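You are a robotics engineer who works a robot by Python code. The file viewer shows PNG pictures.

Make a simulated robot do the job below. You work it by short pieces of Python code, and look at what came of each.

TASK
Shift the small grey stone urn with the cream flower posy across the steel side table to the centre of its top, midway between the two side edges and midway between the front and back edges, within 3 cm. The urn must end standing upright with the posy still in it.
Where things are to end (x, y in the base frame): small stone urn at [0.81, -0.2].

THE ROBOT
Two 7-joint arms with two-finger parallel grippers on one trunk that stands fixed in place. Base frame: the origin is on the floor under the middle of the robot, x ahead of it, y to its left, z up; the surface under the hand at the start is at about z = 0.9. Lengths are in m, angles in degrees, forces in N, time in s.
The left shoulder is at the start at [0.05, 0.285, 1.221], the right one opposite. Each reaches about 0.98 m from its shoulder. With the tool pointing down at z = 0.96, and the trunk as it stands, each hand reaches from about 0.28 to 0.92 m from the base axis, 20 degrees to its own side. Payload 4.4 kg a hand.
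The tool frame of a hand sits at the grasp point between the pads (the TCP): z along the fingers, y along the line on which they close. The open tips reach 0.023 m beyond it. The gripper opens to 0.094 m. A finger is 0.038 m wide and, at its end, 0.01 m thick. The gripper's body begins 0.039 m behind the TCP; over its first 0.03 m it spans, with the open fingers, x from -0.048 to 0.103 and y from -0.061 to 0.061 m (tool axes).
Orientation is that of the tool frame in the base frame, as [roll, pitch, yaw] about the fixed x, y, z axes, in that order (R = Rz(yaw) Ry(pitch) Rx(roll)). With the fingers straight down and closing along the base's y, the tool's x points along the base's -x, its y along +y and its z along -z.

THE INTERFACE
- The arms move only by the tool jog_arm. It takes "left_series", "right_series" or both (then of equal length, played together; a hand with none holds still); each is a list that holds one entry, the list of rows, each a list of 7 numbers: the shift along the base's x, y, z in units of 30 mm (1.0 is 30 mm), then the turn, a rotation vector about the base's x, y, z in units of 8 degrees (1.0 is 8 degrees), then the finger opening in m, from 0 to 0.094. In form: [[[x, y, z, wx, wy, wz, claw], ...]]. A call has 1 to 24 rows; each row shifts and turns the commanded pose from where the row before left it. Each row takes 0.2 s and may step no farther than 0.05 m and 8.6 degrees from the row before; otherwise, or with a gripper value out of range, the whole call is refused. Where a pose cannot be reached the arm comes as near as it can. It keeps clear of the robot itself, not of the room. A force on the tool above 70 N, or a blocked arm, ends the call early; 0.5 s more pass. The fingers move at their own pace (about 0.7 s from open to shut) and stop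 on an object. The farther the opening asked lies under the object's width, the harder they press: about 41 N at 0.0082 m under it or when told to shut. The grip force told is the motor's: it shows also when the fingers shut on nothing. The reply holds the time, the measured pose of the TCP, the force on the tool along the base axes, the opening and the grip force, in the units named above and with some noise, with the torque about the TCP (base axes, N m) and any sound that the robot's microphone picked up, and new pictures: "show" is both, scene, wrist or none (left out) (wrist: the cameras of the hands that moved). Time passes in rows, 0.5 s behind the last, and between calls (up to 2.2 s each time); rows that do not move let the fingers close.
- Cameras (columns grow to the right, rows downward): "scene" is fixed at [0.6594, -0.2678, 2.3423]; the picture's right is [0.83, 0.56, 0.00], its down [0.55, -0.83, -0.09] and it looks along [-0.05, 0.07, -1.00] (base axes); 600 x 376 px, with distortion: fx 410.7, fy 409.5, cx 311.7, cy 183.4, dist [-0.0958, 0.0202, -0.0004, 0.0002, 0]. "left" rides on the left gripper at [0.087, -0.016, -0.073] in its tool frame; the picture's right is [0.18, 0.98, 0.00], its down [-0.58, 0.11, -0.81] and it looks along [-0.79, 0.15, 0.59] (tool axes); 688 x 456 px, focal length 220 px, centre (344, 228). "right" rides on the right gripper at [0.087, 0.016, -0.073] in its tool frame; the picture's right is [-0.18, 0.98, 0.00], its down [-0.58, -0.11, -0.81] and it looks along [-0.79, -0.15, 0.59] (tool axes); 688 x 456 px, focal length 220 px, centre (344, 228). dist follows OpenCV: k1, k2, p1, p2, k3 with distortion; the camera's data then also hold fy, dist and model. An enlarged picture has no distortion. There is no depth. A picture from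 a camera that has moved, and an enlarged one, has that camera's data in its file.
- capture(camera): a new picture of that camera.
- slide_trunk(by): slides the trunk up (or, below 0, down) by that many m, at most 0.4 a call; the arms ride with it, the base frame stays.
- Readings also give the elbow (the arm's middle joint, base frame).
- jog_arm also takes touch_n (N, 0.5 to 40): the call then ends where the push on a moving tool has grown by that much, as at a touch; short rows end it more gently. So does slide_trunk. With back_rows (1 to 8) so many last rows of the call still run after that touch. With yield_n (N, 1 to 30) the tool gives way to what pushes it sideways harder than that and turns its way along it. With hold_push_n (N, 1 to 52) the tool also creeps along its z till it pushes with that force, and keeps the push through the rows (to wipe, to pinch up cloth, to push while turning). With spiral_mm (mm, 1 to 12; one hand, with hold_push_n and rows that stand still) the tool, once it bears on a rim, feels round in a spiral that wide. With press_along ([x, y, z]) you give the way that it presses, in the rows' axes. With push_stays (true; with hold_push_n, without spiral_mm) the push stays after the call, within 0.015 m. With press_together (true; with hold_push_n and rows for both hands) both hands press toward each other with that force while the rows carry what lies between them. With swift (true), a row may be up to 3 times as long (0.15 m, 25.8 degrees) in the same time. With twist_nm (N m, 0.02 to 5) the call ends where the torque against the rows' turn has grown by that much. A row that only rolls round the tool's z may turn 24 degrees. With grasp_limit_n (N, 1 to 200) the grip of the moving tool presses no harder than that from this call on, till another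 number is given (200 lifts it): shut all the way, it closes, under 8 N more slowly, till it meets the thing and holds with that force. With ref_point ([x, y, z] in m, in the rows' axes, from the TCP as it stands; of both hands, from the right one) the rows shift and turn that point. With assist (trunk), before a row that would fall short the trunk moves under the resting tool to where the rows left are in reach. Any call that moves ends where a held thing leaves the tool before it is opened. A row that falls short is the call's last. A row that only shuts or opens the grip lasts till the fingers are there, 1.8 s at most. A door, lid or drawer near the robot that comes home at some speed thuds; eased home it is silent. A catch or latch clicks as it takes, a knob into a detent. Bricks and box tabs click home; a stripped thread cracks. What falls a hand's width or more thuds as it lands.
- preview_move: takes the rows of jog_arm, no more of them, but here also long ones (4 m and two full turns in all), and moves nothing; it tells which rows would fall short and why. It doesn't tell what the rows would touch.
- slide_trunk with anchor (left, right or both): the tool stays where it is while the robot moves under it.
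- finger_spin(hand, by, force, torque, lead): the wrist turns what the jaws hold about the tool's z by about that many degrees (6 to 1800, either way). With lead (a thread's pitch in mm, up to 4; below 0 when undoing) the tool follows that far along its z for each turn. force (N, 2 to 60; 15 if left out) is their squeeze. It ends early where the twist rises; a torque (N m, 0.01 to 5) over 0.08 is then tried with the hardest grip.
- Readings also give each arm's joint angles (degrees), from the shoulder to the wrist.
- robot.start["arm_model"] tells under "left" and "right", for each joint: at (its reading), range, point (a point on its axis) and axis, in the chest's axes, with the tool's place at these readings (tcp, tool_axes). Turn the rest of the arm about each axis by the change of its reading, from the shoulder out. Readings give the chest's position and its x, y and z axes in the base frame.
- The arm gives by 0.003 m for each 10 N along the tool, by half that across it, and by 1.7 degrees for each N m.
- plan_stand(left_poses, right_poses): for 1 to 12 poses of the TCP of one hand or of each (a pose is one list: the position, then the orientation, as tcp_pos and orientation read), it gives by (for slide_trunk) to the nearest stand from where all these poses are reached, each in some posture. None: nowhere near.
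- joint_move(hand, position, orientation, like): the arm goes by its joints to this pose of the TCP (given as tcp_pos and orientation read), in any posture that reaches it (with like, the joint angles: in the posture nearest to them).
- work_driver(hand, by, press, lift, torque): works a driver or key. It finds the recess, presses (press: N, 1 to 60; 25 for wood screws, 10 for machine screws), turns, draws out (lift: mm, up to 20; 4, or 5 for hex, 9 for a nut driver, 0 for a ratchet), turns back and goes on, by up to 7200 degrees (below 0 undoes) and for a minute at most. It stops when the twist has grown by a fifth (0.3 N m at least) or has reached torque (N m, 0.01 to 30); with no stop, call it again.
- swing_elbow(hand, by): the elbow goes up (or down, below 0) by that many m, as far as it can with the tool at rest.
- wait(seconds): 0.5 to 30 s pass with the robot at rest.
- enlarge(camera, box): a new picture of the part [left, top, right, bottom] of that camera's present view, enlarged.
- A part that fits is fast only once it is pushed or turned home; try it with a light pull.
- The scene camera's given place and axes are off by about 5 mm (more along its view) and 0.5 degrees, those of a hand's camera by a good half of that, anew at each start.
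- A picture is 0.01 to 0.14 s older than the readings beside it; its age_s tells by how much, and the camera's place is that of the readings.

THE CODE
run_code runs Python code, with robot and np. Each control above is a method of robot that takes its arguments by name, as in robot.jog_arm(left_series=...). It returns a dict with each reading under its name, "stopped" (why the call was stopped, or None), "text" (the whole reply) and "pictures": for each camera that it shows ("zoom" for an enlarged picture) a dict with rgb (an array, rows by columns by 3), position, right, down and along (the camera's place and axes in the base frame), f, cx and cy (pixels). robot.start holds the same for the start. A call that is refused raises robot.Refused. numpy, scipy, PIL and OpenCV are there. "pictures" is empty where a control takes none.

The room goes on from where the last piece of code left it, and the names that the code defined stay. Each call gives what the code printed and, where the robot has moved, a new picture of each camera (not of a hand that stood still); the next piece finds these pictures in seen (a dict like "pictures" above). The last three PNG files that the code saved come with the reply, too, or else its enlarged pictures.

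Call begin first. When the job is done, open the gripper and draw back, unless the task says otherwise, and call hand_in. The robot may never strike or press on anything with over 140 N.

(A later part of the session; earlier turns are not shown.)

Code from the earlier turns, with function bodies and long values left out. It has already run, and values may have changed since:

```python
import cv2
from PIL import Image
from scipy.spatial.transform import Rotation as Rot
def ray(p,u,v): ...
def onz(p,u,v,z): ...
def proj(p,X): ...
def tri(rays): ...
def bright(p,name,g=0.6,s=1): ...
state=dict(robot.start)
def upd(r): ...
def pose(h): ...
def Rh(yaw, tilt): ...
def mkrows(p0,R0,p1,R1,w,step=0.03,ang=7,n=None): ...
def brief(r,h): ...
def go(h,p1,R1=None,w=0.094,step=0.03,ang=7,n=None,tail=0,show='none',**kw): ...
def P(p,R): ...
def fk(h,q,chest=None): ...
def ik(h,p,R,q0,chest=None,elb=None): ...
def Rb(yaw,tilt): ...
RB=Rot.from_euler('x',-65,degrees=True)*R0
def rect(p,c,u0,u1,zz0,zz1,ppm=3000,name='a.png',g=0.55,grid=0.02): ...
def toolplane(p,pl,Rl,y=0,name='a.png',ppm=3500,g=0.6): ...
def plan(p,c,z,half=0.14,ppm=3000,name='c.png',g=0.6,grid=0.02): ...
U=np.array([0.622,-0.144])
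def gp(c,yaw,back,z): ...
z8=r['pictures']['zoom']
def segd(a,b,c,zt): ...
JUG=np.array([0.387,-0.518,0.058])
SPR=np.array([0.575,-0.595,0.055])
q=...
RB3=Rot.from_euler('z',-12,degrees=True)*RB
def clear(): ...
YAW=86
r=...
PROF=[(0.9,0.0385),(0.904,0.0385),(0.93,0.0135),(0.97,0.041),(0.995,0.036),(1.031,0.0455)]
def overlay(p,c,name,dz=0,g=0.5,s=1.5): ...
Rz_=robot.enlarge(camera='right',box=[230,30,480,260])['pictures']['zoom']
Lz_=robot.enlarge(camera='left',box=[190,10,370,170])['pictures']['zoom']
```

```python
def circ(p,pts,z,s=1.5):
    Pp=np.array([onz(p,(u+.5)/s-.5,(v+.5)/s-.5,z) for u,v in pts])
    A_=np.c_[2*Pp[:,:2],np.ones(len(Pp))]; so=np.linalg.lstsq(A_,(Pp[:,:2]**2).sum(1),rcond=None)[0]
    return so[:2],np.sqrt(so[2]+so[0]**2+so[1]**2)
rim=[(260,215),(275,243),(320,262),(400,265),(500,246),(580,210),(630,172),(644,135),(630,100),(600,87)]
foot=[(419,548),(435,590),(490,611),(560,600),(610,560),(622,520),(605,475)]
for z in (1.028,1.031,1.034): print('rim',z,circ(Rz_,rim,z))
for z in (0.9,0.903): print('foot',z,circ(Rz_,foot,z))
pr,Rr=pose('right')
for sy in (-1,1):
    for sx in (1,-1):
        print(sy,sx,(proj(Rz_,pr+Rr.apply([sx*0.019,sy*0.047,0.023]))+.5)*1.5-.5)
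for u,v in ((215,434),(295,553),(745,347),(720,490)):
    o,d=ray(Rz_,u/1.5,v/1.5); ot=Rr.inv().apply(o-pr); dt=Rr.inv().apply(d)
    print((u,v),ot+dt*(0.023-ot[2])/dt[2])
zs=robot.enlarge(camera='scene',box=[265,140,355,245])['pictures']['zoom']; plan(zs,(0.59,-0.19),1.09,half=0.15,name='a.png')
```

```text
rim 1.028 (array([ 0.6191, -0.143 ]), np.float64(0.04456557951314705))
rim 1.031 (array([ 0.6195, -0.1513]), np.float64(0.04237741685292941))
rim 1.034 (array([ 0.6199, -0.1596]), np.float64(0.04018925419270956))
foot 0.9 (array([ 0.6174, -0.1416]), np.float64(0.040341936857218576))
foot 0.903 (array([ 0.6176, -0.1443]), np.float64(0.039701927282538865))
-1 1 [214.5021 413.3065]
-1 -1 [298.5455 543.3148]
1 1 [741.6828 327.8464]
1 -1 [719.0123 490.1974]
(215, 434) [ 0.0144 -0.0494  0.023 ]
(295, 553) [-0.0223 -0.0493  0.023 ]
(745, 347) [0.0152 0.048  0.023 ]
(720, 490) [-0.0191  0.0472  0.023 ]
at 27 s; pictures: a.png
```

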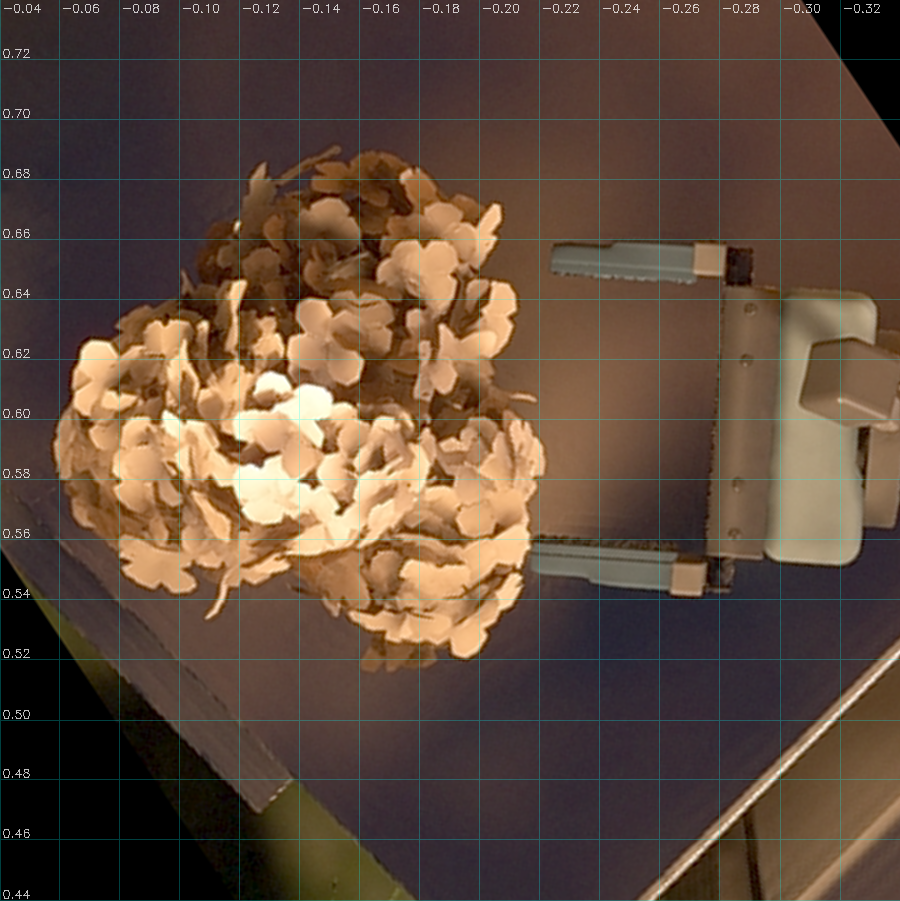

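```python
U=np.array([0.6197,-0.144]); TILT=-4; ZG=0.998
r=upd(robot.swing_elbow(hand='right',by=0.02)); print(r['stopped'],r['right_elbow'],r['right_joint angles']); clear()
r=go('right',gp(U,YAW,0.065,0.998),Rh(YAW,0),step=0.005,ang=1,touch_n=4); clear()
if not r['stopped']:
    r=go('right',gp(U,YAW,0.04,ZG-0.002),Rh(YAW,TILT),step=0.005,ang=1,touch_n=4); clear()
Rz_=robot.enlarge(camera='right',box=[200,20,520,300])['pictures']['zoom']; overlay(Rz_,U,'a.png')
Lz_=robot.enlarge(camera='left',box=[190,10,370,170])['pictures']['zoom']; overlay(Lz_,U,'b.png')
zs=robot.enlarge(camera='scene',box=[265,140,355,245])['pictures']['zoom']; plan(zs,(0.59,-0.19),1.09,half=0.15,name='c.png')
```

```text
None [0.3622, -0.5588, 1.274] [104.4, 42.7, -144.3, 90.9, 44.9, 61.4, -142.1]
   axis-to-jug 0.084  axis-to-spray 0.092
stopped None t 29.8
   right_tcp_pos [0.6151, -0.2098, 0.9988]
   right_orientation [-112.4, -89.7, 18.6]
   right_ft_force [0.8, 0.6, -0.2]
   right_moment [0.04, 0.0, 0.01]
   right_width 0.0941
   right_gripper_force 0.0
   right_joint angles [97.3, 45.3, -132.5, 91.6, 37.6, 54.8, -137.5]
   right_elbow [0.3571, -0.5721, 1.2402]
   chest [0.0001, 0.0018, 1.214]
   axis-to-jug 0.071  axis-to-spray 0.102
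stopped None t 31.4
   right_tcp_pos [0.6156, -0.1851, 0.9942]
   right_orientation [-0.3, -85.9, -93.7]
   right_ft_force [-0.4, 0.7, 0.3]
   right_moment [0.0, -0.04, 0.03]
   right_width 0.0941
   right_gripper_force 0.1
   right_joint angles [90.5, 45.6, -123.0, 91.4, 35.8, 52.8, -137.1]
   right_elbow [0.3559, -0.5703, 1.2002]
   chest [0.0, -0.0001, 1.2073]
   axis-to-jug 0.050  axis-to-spray 0.109
at 31 s; pictures: scene, right, a.png, b.png, c.png
```

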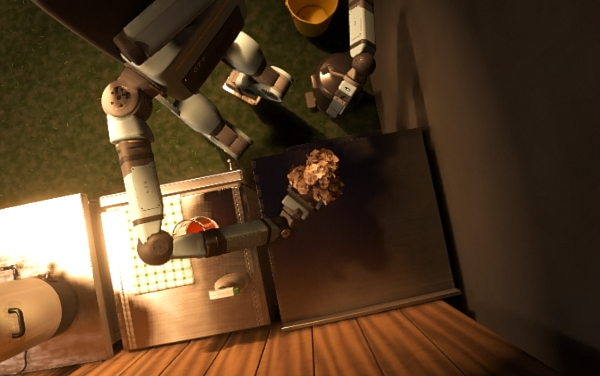

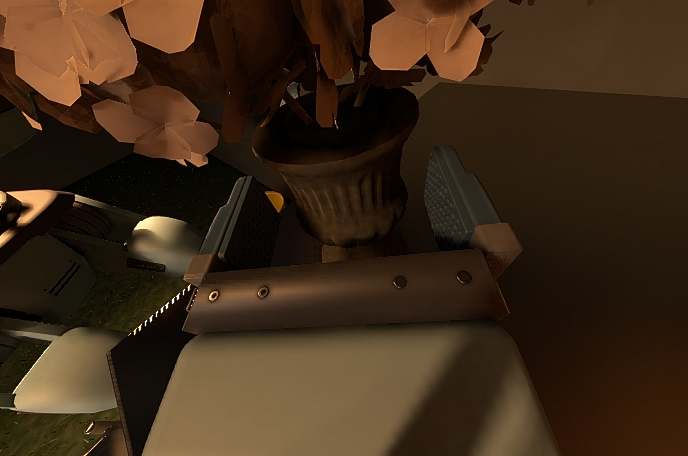

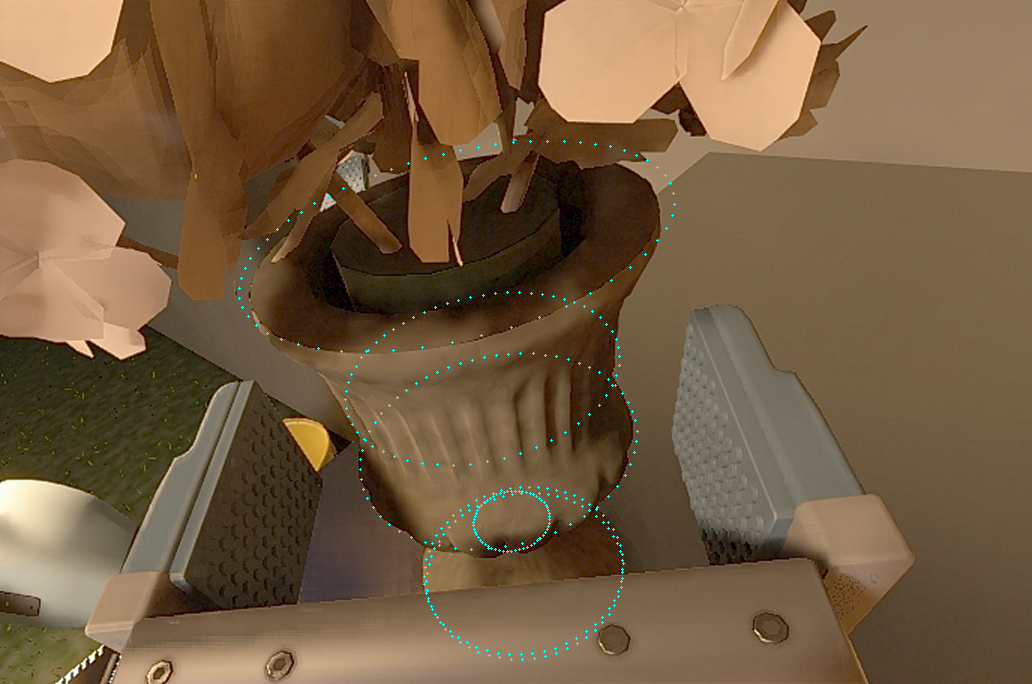

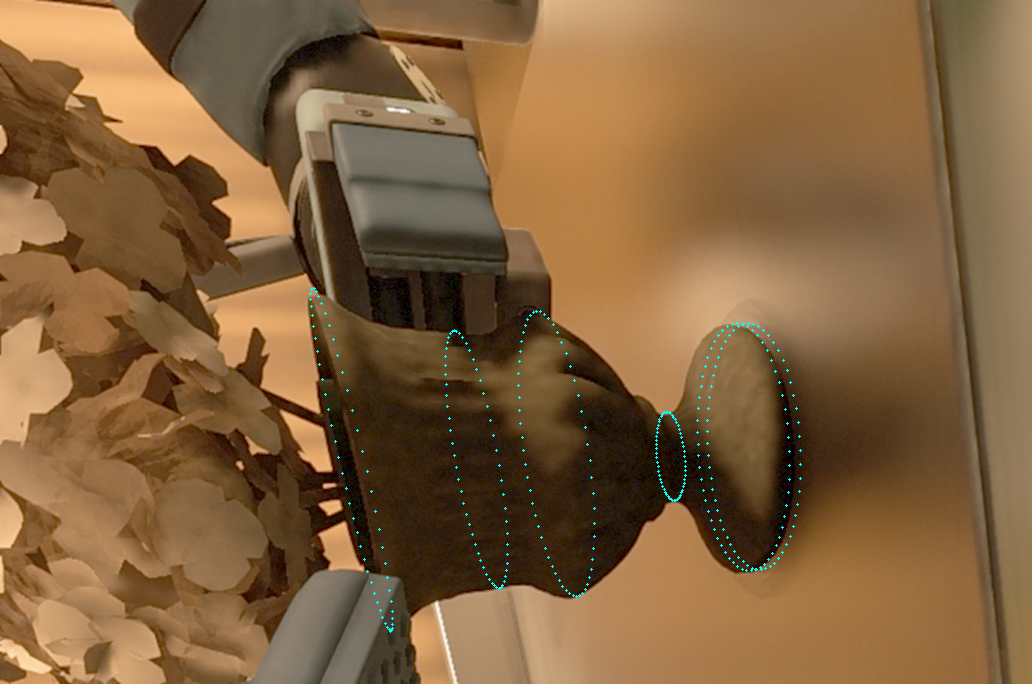

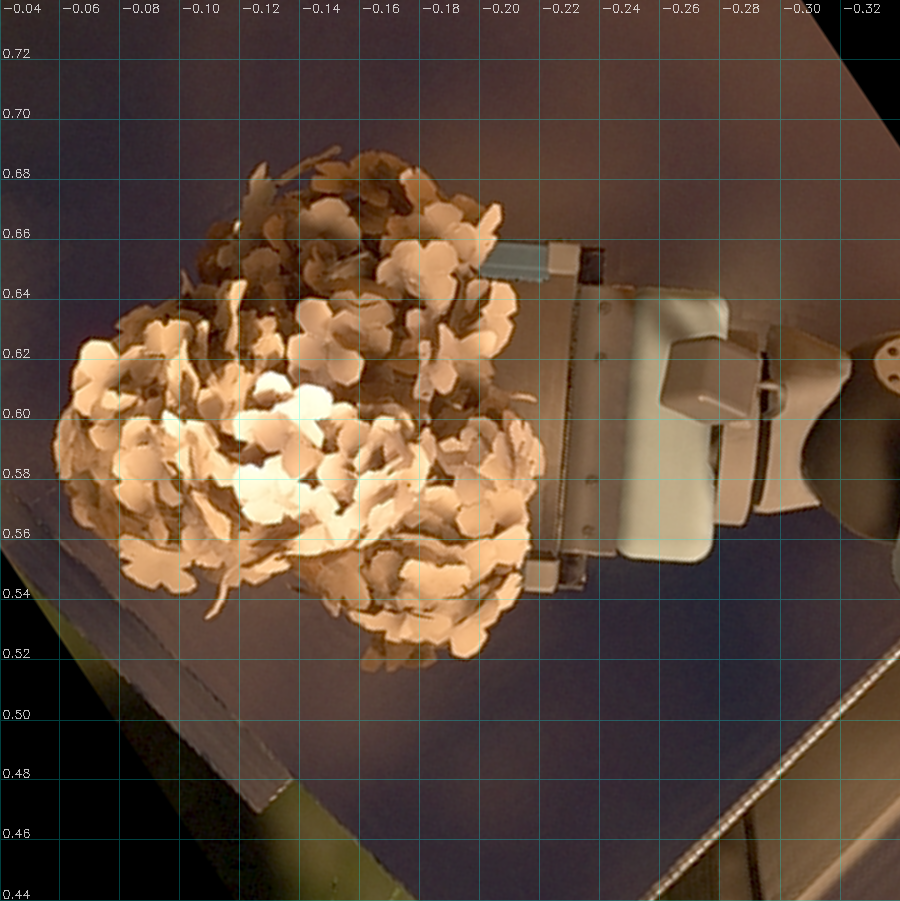

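```python
def elbow_up(zt=1.29):
    by=zt-state['right_elbow'][2]
    if by>0.012:
        r=upd(robot.swing_elbow(hand='right',by=float(by))); print('swing',r['stopped'],r['right_elbow'],r['right_joint angles'],r['right_tcp_pos'])
    return clear()
elbow_up(1.28)
r=go('right',gp(U,YAW,0.012,ZG),Rh(YAW,TILT),step=0.007,ang=1,touch_n=4); clear()
elbow_up(1.28)
zj=robot.enlarge(camera='scene',box=[160,200,270,305])['pictures']['zoom']
Image.fromarray(np.hstack([z8['rgb'],zj['rgb']])).save('a.png')
Rz_=robot.enlarge(camera='right',box=[200,20,520,300])['pictures']['zoom']; overlay(Rz_,U,'b.png')
Lz_=robot.enlarge(camera='left',box=[190,10,370,170])['pictures']['zoom']; overlay(Lz_,U,'c.png')
```

```text
swing None [0.3962, -0.5179, 1.2736] [103.2, 35.2, -146.6, 91.0, 56.5, 63.9, -149.8] [0.6154, -0.1828, 0.9942]
   axis-to-jug 0.105  axis-to-spray 0.125
stopped None t 34.1
   right_tcp_pos [0.6195, -0.1566, 0.998]
   right_orientation [-1.2, -85.9, -93.0]
   right_ft_force [0.4, -0.4, 0.0]
   right_moment [0.0, 0.02, 0.0]
   right_width 0.0941
   right_gripper_force 0.1
   right_joint angles [99.8, 36.4, -138.9, 91.2, 52.9, 58.3, -147.6]
   right_elbow [0.3938, -0.5235, 1.2569]
   chest [-0.0006, 0.0002, 1.2121]
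   axis-to-jug 0.103  axis-to-spray 0.131
swing None [0.4048, -0.5075, 1.2728] [102.5, 33.5, -144.3, 91.2, 57.7, 61.4, -150.1] [0.6196, -0.1571, 0.9979]
   axis-to-jug 0.116  axis-to-spray 0.138
at 35 s; pictures: scene, right, a.png, b.png, c.png
```

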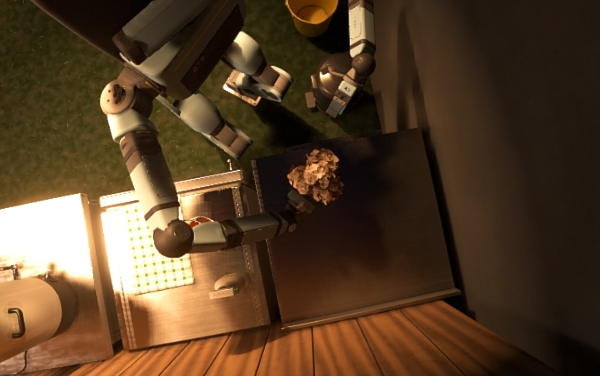

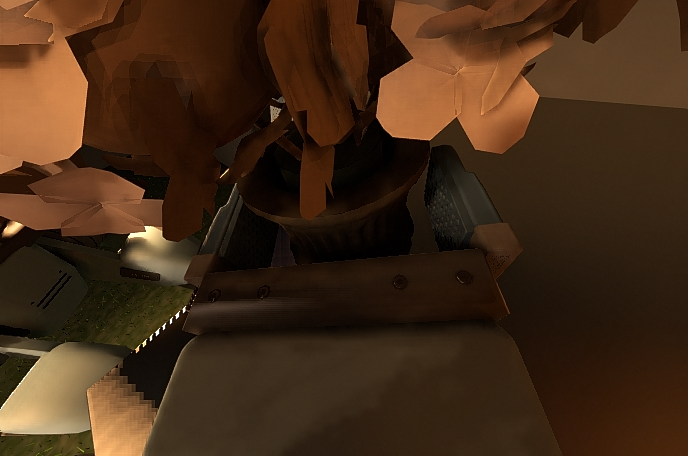

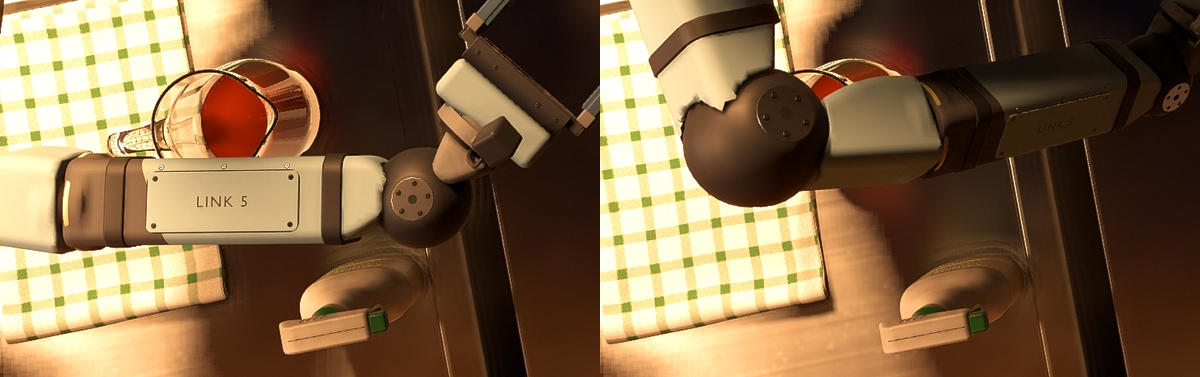

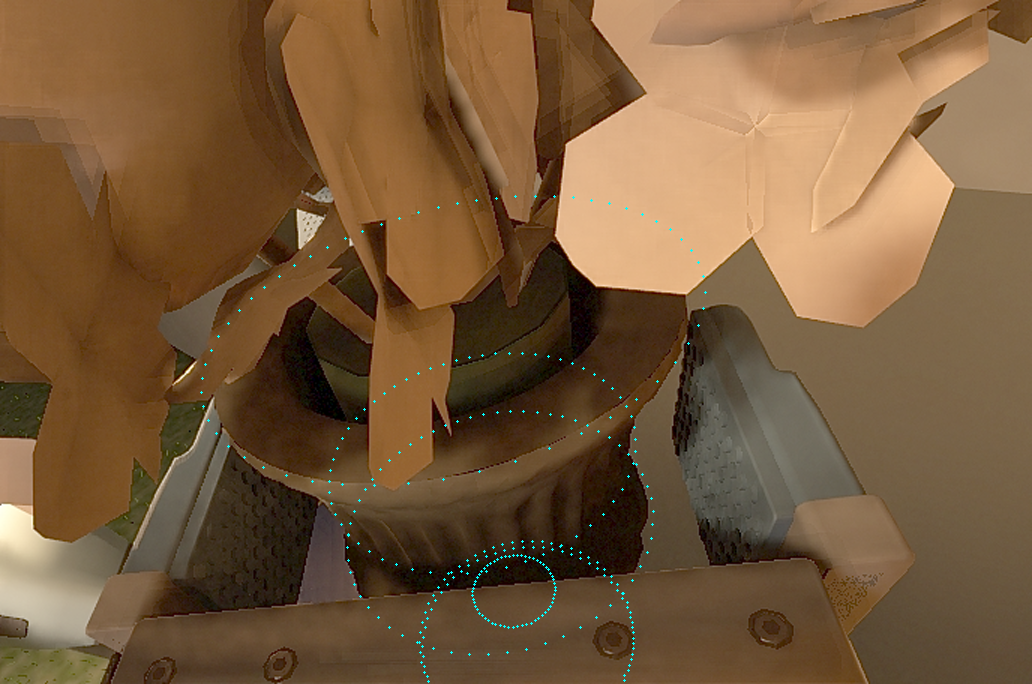

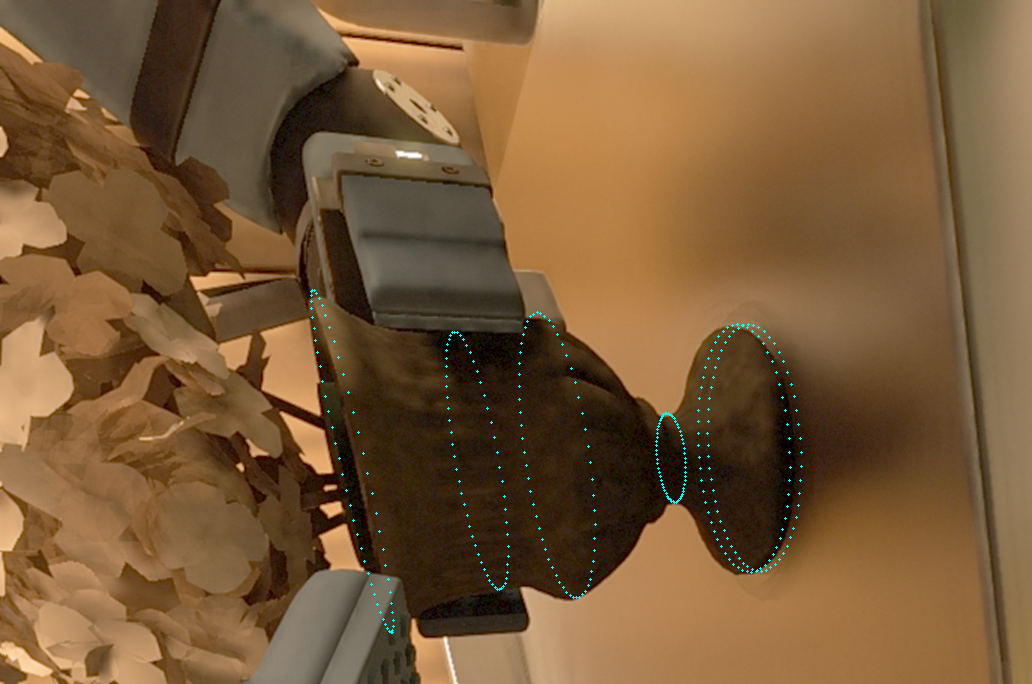

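```python
r=go('right',gp(U,YAW,0.009,ZG),Rh(YAW,TILT),n=2)
r=upd(robot.wait(seconds=1)); F0=np.array(r['right_ft_force']); M0=np.array(r['right_moment']); print(F0,M0)
rows=[[0,0,0,0,0,0,w] for w in (0.088,0.084,0.080,0.077,0.074,0.070,0.06,0.05,0.05)]
r=upd(robot.jog_arm(right_series=[rows],grasp_limit_n=30,show='none')); brief(r,'right'); print(r['text']); clear()
Rz_=robot.enlarge(camera='right',box=[200,20,520,300])['pictures']['zoom']; overlay(Rz_,U,'b.png')
Lz_=robot.enlarge(camera='left',box=[190,10,370,170])['pictures']['zoom']; overlay(Lz_,U,'c.png')
```

```text
stopped None t 35.7
   right_tcp_pos [0.6204, -0.1542, 0.9995]
   right_orientation [-0.4, -85.9, -93.1]
   right_ft_force [0.1, -0.8, 0.6]
   right_moment [0.03, -0.05, 0.0]
   right_width 0.0941
   right_gripper_force 0.0
   right_joint angles [100.9, 34.8, -141.0, 91.0, 54.8, 59.6, -148.4]
   right_elbow [0.3986, -0.5154, 1.2639]
   chest [-0.0006, -0.0014, 1.2124]
[-0.2  0.4 -0.9] [ 0.01 -0.02  0.01]
stopped None t 38.9
   right_tcp_pos [0.6172, -0.1528, 0.9969]
   right_orientation [1.8, -85.8, -95.4]
   right_ft_force [-4.0, -1.3, -0.5]
   right_moment [0.05, 0.0, 0.03]
   right_width 0.086
   right_gripper_force 24.9
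   right_joint angles [100.8, 34.8, -140.9, 90.9, 54.6, 59.7, -148.5]
   right_elbow [0.3984, -0.513, 1.2612]
   chest [-0.0007, -0.0014, 1.2124]
time_s: 38.9
left_tcp_pos: [0.5377, 0.0907, 1.0095]
left_orientation: [-114.9, -0.1, -179.6]
left_ft_force: [0.1, -0.2, 0.1]
left_mean force: [0.02, -0.01, -0.02]
left_moment: [-0.01, 0.01, -0.02]
left_width: 0.0941
left_gripper_force: 0.1
left_joint angles: [49.9, 42.3, -58.5, 109.2, -74.6, 48.3, -136.3]
left_elbow: [0.3019, 0.5541, 1.0144]
right_tcp_pos: [0.6172, -0.1528, 0.9969]
right_orientation: [1.8, -85.8, -95.4]
right_ft_force: [-4.0, -1.3, -0.5]
right_mean force: [-1.62, -0.52, -0.04]
right_moment: [0.05, 0.0, 0.03]
right_width: 0.086
right_gripper_force: 24.9
right_joint angles: [100.8, 34.8, -140.9, 90.9, 54.6, 59.7, -148.5]
right_elbow: [0.3984, -0.513, 1.2612]
right joints allow a turn about the tool's z of: [320.0, -100.0]
trunk travel left (down, up): [-0.291, 0.272]
chest position: [-0.0007, -0.0014, 1.2124]
chest axes: [[1.0, 0.0, 0.0003], [0.0, 1.0, 0.0001], [-0.0003, -0.0001, 1.0]]
   axis-to-jug 0.110  axis-to-spray 0.134
at 39 s; pictures: scene, right, b.png, c.png
```

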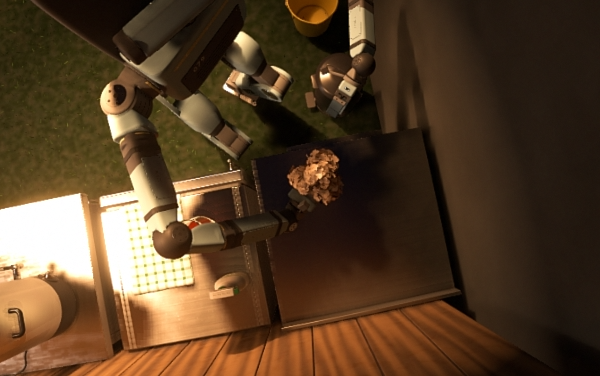

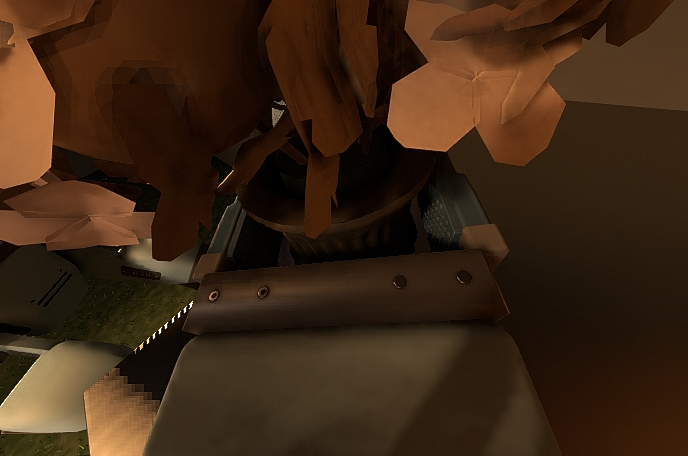

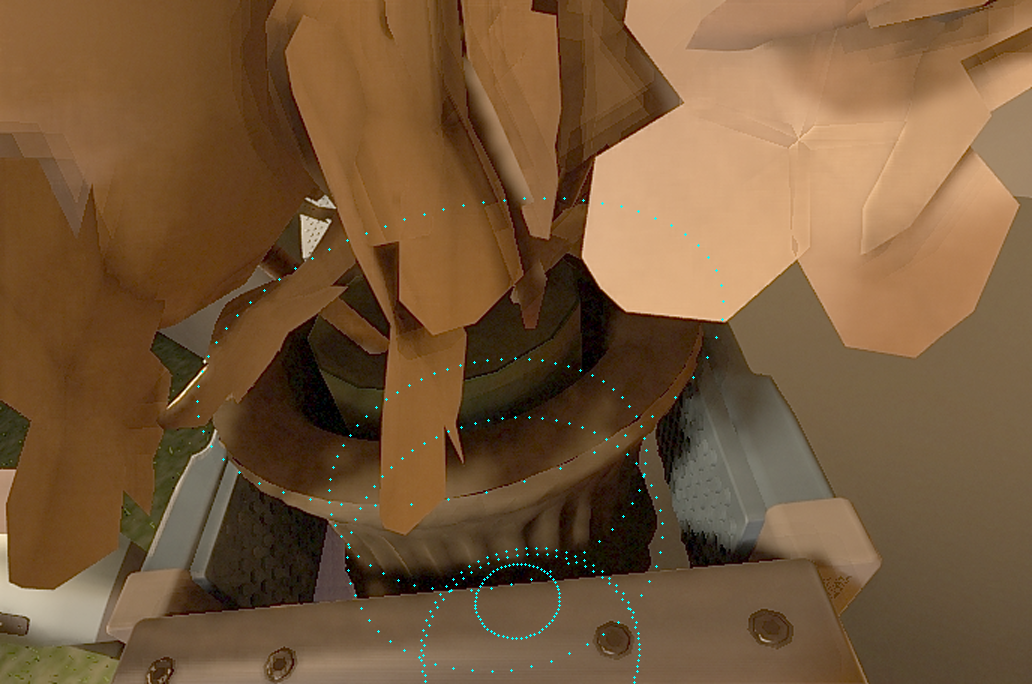

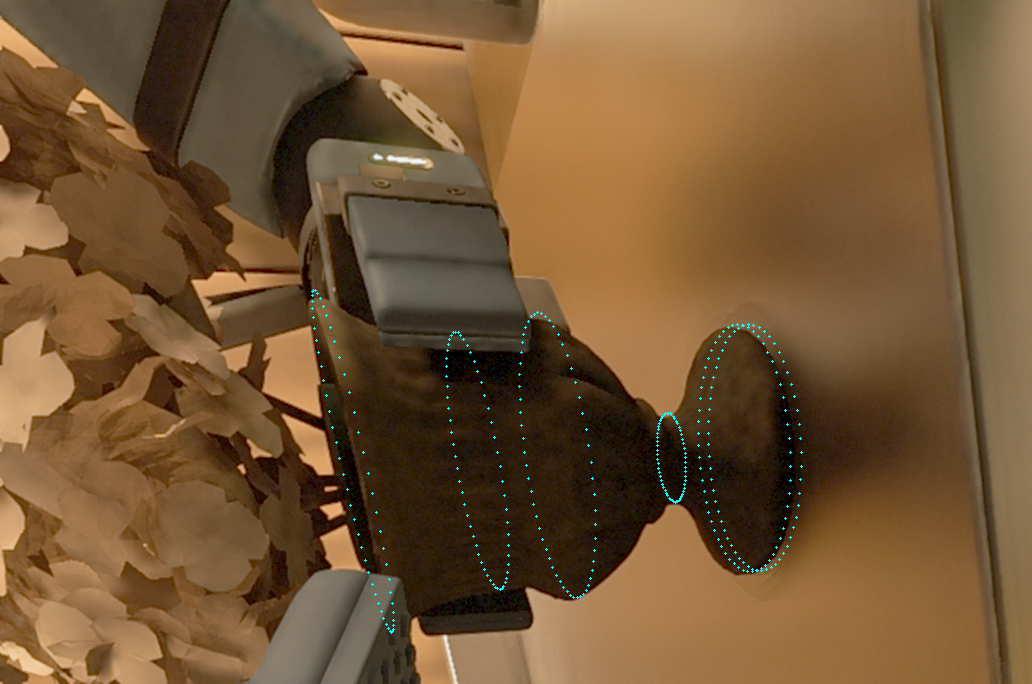

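```python
WG=0.05
r=upd(robot.wait(seconds=0.5)); brief(r,'right')
rows=[[0,0,0.1,0,0,0,WG]]*5+[[0,0,0,0,0,0,WG]]*2
r=upd(robot.jog_arm(right_series=[rows],show='none')); brief(r,'right'); print(r.get('right_mean force')); clear()
Rz_=robot.enlarge(camera='right',box=[200,20,520,300])['pictures']['zoom']; overlay(Rz_,U,'b.png',dz=0.015)
Lz_=robot.enlarge(camera='left',box=[190,10,370,170])['pictures']['zoom']; overlay(Lz_,U,'c.png',dz=0.015)
```

```text
stopped None t 39.4
   right_tcp_pos [0.6173, -0.1528, 0.9969]
   right_orientation [1.8, -85.8, -95.4]
   right_ft_force [-2.6, -1.3, -0.4]
   right_moment [-0.01, 0.03, 0.01]
   right_width 0.086
   right_gripper_force 25.0
   right_joint angles [100.7, 34.8, -140.9, 90.9, 54.6, 59.7, -148.5]
   right_elbow [0.3984, -0.513, 1.2612]
   chest [-0.0007, -0.0014, 1.2124]
stopped None t 41.6
   right_tcp_pos [0.6189, -0.1528, 1.0135]
   right_orientation [3.0, -85.8, -96.4]
   right_ft_force [0.2, 1.1, 0.2]
   right_moment [0.04, -0.11, -0.01]
   right_width 0.0861
   right_gripper_force 14.2
   right_joint angles [97.3, 39.6, -131.6, 92.0, 46.1, 54.2, -142.8]
   right_elbow [0.3813, -0.5408, 1.2402]
   chest [-0.0005, -0.0012, 1.2125]
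[-0.35, 0.0, 0.19]
   axis-to-jug 0.095  axis-to-spray 0.125
at 42 s; pictures: scene, right, b.png, c.png
```

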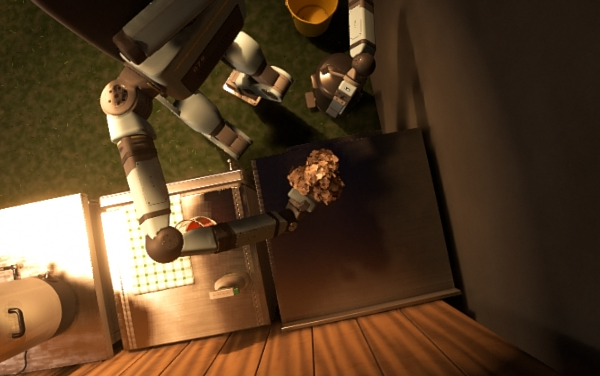

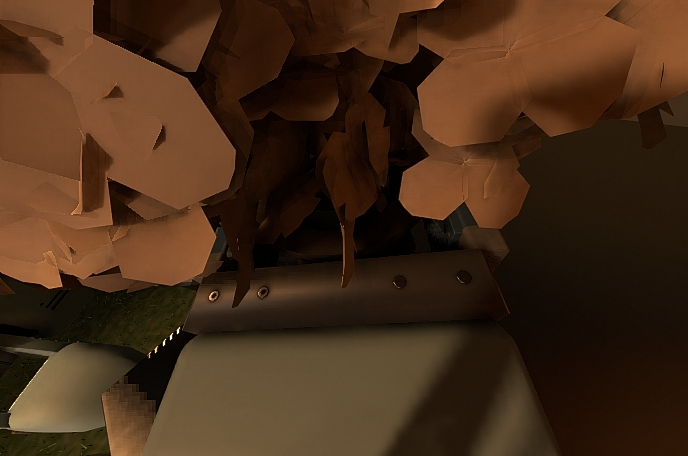

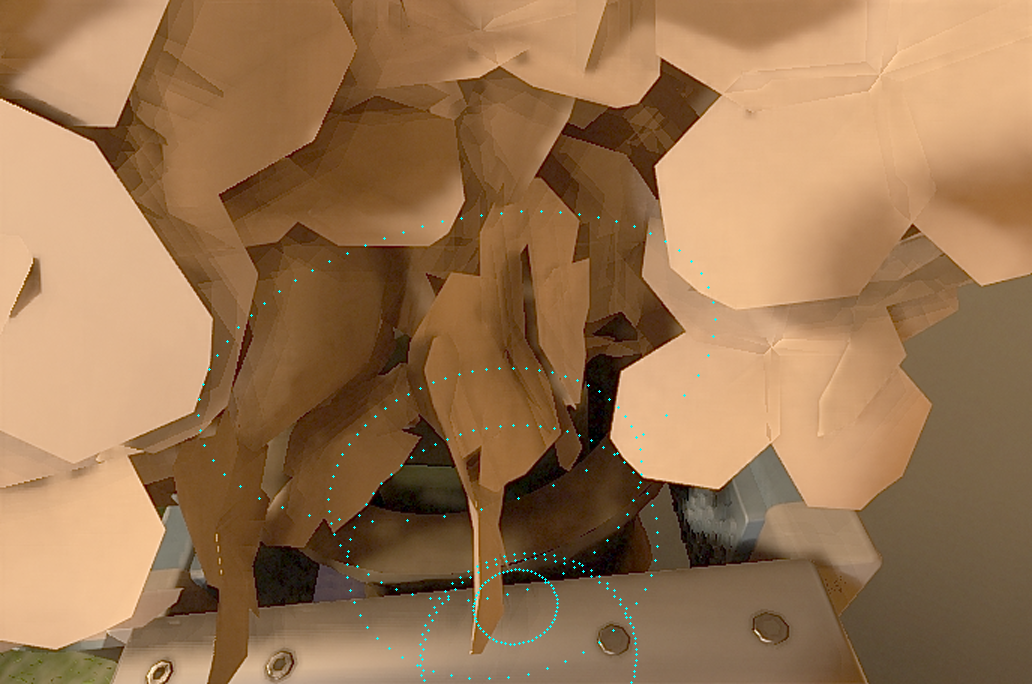

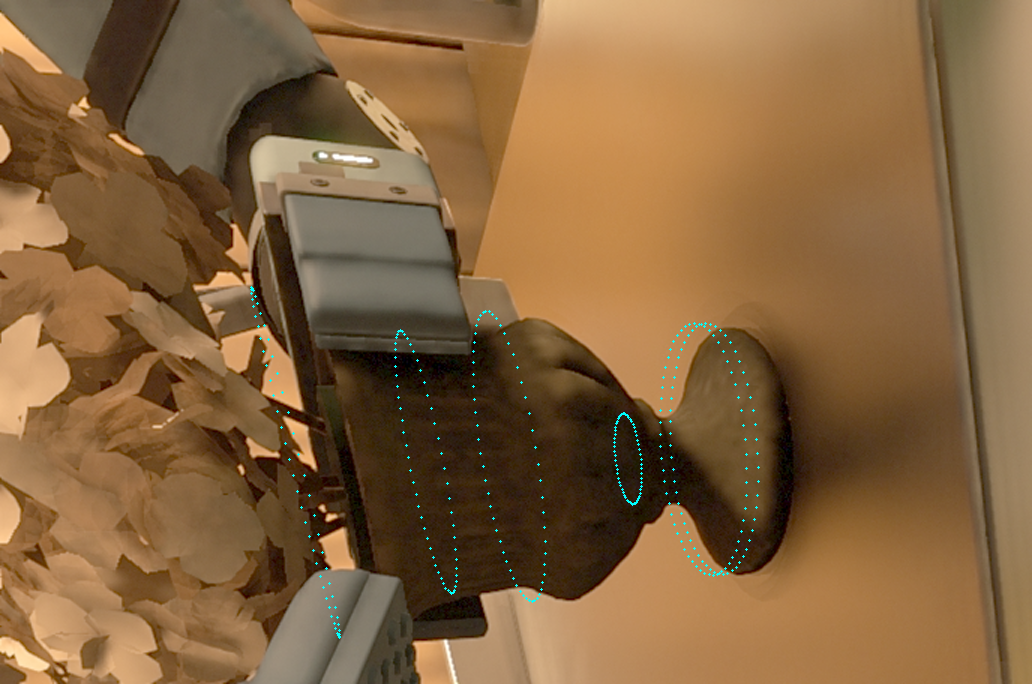

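```python
print(r['text'])
r=upd(robot.wait(seconds=1)); brief(r,'right'); print(r.get('right_mean force'))
zs=robot.enlarge(camera='scene',box=[265,140,355,245])['pictures']['zoom']; plan(zs,(0.59,-0.19),1.09,half=0.15,name='a.png')
Lz_=robot.enlarge(camera='left',box=[90,10,370,200])['pictures']['zoom']; rect(Lz_,U,-0.12,0.14,0.86,1.2,2800,'b.png')
```

```text
time_s: 41.6
left_tcp_pos: [0.5379, 0.0908, 1.0093]
left_orientation: [-114.9, -0.1, -179.6]
left_ft_force: [0.0, -0.4, -0.4]
left_mean force: [0.2, 0.13, 0.04]
left_moment: [0.01, 0.03, 0.0]
left_width: 0.0941
left_gripper_force: 0.0
left_joint angles: [50.0, 42.4, -58.7, 109.2, -74.5, 48.2, -136.4]
left_elbow: [0.3019, 0.5541, 1.0144]
right_tcp_pos: [0.6189, -0.1528, 1.0135]
right_orientation: [3.0, -85.8, -96.4]
right_ft_force: [0.2, 1.1, 0.2]
right_mean force: [-0.35, 0.0, 0.19]
right_moment: [0.04, -0.11, -0.01]
right_width: 0.0861
right_gripper_force: 14.2
right_joint angles: [97.3, 39.6, -131.6, 92.0, 46.1, 54.2, -142.8]
right_elbow: [0.3813, -0.5408, 1.2402]
right joints allow a turn about the tool's z of: [320.0, -100.0]
trunk travel left (down, up): [-0.291, 0.272]
chest position: [-0.0005, -0.0012, 1.2125]
chest axes: [[1.0, 0.0, 0.0], [0.0, 1.0, -0.0001], [0.0, 0.0001, 1.0]]
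stopped None t 42.6
   right_tcp_pos [0.6188, -0.1527, 1.0135]
   right_orientation [3.3, -86.0, -96.6]
   right_ft_force [-0.3, 0.7, 0.6]
   right_moment [0.06, -0.21, 0.01]
   right_width 0.0859
   right_gripper_force 24.5
   right_joint angles [97.3, 39.6, -131.7, 92.0, 46.1, 54.2, -142.8]
   right_elbow [0.3813, -0.5408, 1.2402]
   chest [-0.0005, -0.0013, 1.2125]
[-0.67, 0.64, -0.12]
cam [0.4504 0.1495 1.0563] view [ 0.4997 -0.8662  0.    ] right [-0.8662 -0.4997  0.    ]
at 43 s; pictures: scene, a.png, b.png
```

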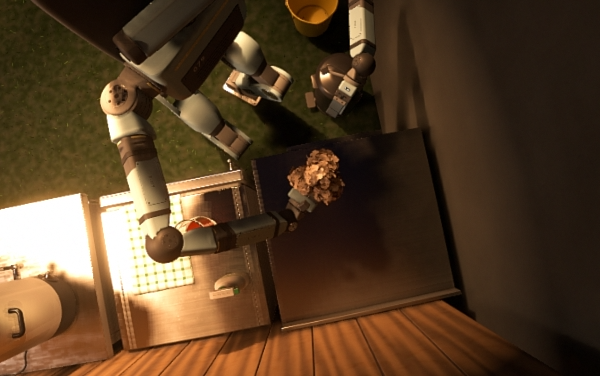

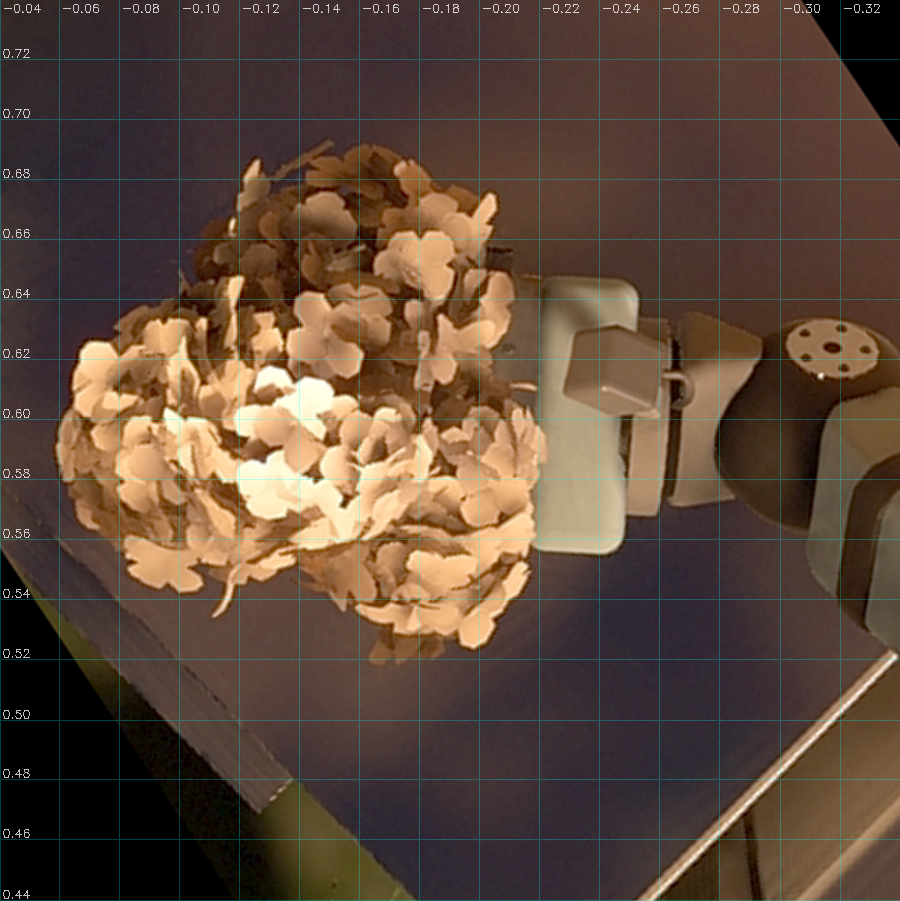

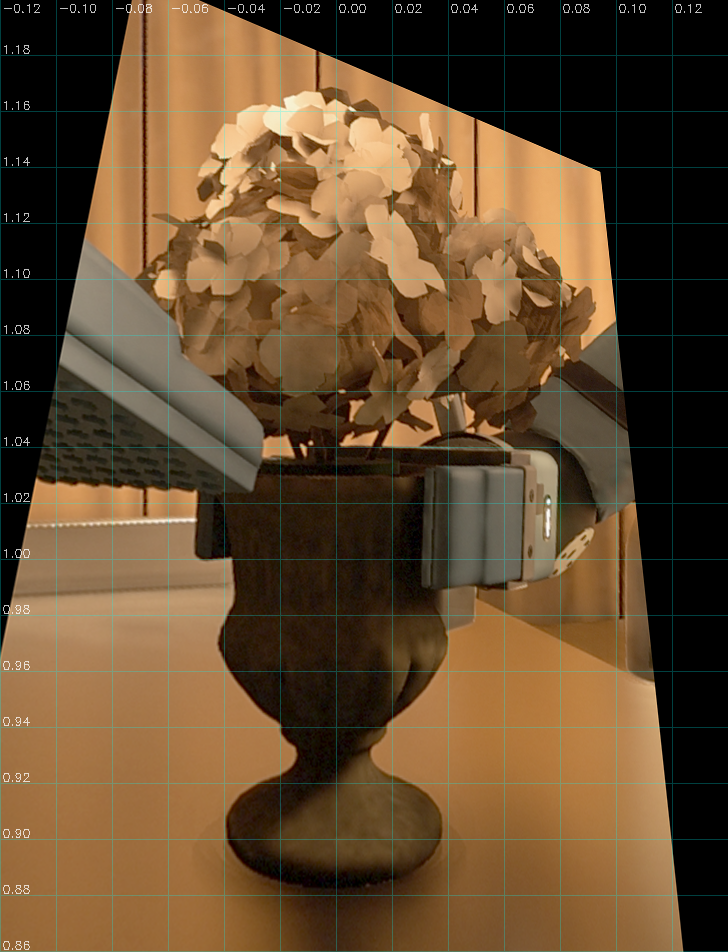

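```python
r=upd(robot.jog_arm(right_series=[[[0,0,0,0,0,0,0.094]]*2],grasp_limit_n=200,show='none')); brief(r,'right')
elbow_up(1.28)
U=np.array([0.6205,-0.1435])
r=go('right',gp(U,YAW,0.009,0.996),Rh(YAW,TILT),n=4,touch_n=4); clear()
if not r['stopped']:
    r=upd(robot.jog_arm(right_series=[[[0,0,0,0,0,0,w] for w in (0.088,0.083,0.075,0.0,0.0)]],show='none')); brief(r,'right')
    for i in range(2):
        r=upd(robot.jog_arm(right_series=[[[0,0,0,0,0,0,0.0]]],show='none')); print(r['time_s'],r['right_width'],r['right_gripper_force'],r['right_ft_force'],r['right_moment'])
    clear()
Lz_=robot.enlarge(camera='left',box=[90,10,370,200])['pictures']['zoom']; rect(Lz_,U,-0.12,0.14,0.86,1.2,2800,'b.png')
```

```text
stopped None t 43.4
   right_tcp_pos [0.6186, -0.153, 1.0137]
   right_orientation [3.3, -86.0, -96.6]
   right_ft_force [-0.8, 0.1, -0.5]
   right_moment [0.01, 0.02, 0.03]
   right_width 0.0941
   right_gripper_force 0.1
   right_joint angles [98.6, 39.3, -132.9, 92.4, 47.2, 54.5, -143.1]
   right_elbow [0.3846, -0.5376, 1.244]
   chest [0.0006, 0.0001, 1.2081]
swing None [0.3972, -0.5146, 1.2756] [103.3, 34.9, -141.7, 92.2, 55.2, 59.4, -147.8] [0.6185, -0.153, 1.0135]
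   axis-to-jug 0.120  axis-to-spray 0.139
stopped None t 45.7
   right_tcp_pos [0.6208, -0.1518, 0.9938]
   right_orientation [1.6, -86.0, -95.6]
   right_ft_force [-0.1, -0.6, 0.3]
   right_moment [0.02, 0.02, 0.02]
   right_width 0.0941
   right_gripper_force 0.2
   right_joint angles [98.4, 37.7, -135.3, 91.3, 49.9, 56.1, -145.5]
   right_elbow [0.3901, -0.5318, 1.2396]
   chest [-0.0006, 0.0002, 1.2027]
   axis-to-jug 0.092  axis-to-spray 0.127
stopped None t 47.0
   right_tcp_pos [0.6216, -0.1545, 0.995]
   right_orientation [1.9, -86.1, -96.4]
   right_ft_force [-0.5, -0.3, -0.1]
   right_moment [0.01, -0.04, 0.04]
   right_width 0.0835
   right_gripper_force 40.3
   right_joint angles [98.5, 38.0, -135.2, 91.8, 50.3, 55.4, -145.9]
   right_elbow [0.3899, -0.5321, 1.2401]
   chest [-0.0009, -0.0001, 1.203]
47.3 0.0835 40.8 [-0.4, 0.5, -0.8] [-0.01, 0.01, 0.01]
47.6 0.0835 41.0 [-0.9, -0.2, -0.6] [0.01, -0.01, -0.01]
   axis-to-jug 0.091  axis-to-spray 0.127
cam [0.4505 0.1495 1.0563] view [ 0.5019 -0.865   0.    ] right [-0.865  -0.5019  0.    ]
at 48 s; pictures: scene, right, b.png
```

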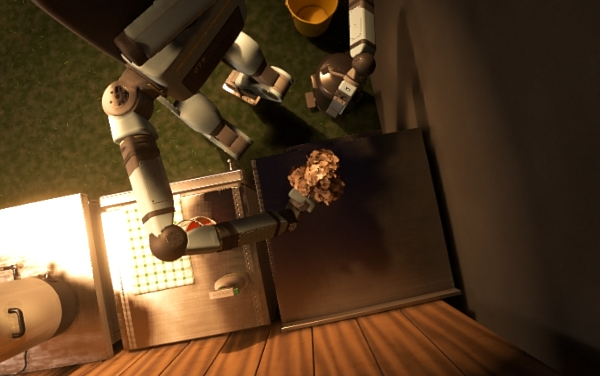

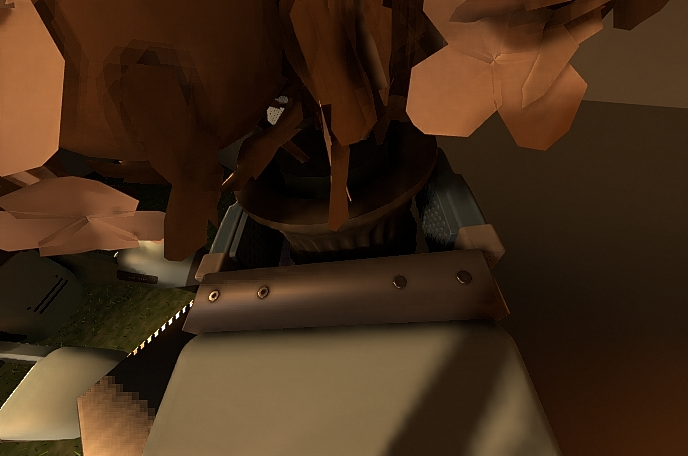

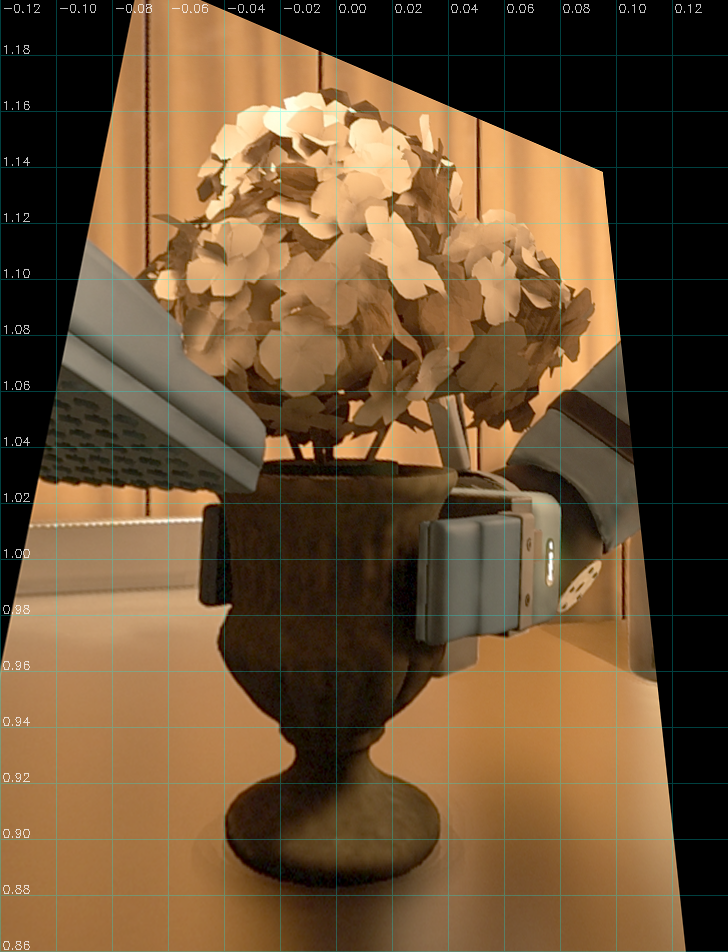

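```python
WG=0.0
PG,RG=pose('right')
rows=[[0,0,0.125,0,0,0,WG]]*4+[[0,0,0,0,0,0,WG]]*2
r=upd(robot.jog_arm(right_series=[rows],show='none')); brief(r,'right'); print(r.get('right_mean force')); clear()
Lz_=robot.enlarge(camera='left',box=[90,10,370,200])['pictures']['zoom']; rect(Lz_,U,-0.12,0.14,0.86,1.2,2800,'b.png')
```

```text
stopped None t 49.0
   right_tcp_pos [0.6212, -0.1531, 1.0108]
   right_orientation [-4.3, -86.0, -90.2]
   right_ft_force [0.4, 0.8, -7.4]
   right_moment [-0.05, 0.04, 0.03]
   right_width 0.0835
   right_gripper_force 40.4
   right_joint angles [97.0, 40.8, -129.5, 92.9, 45.2, 52.1, -141.4]
   right_elbow [0.3774, -0.5494, 1.227]
   chest [0.0016, -0.0016, 1.2025]
[0.52, 0.17, -7.57]
   axis-to-jug 0.087  axis-to-spray 0.121
cam [0.451  0.1494 1.0561] view [ 0.5009 -0.8655  0.    ] right [-0.8655 -0.5009  0.    ]
at 49 s; pictures: scene, right, b.png
```

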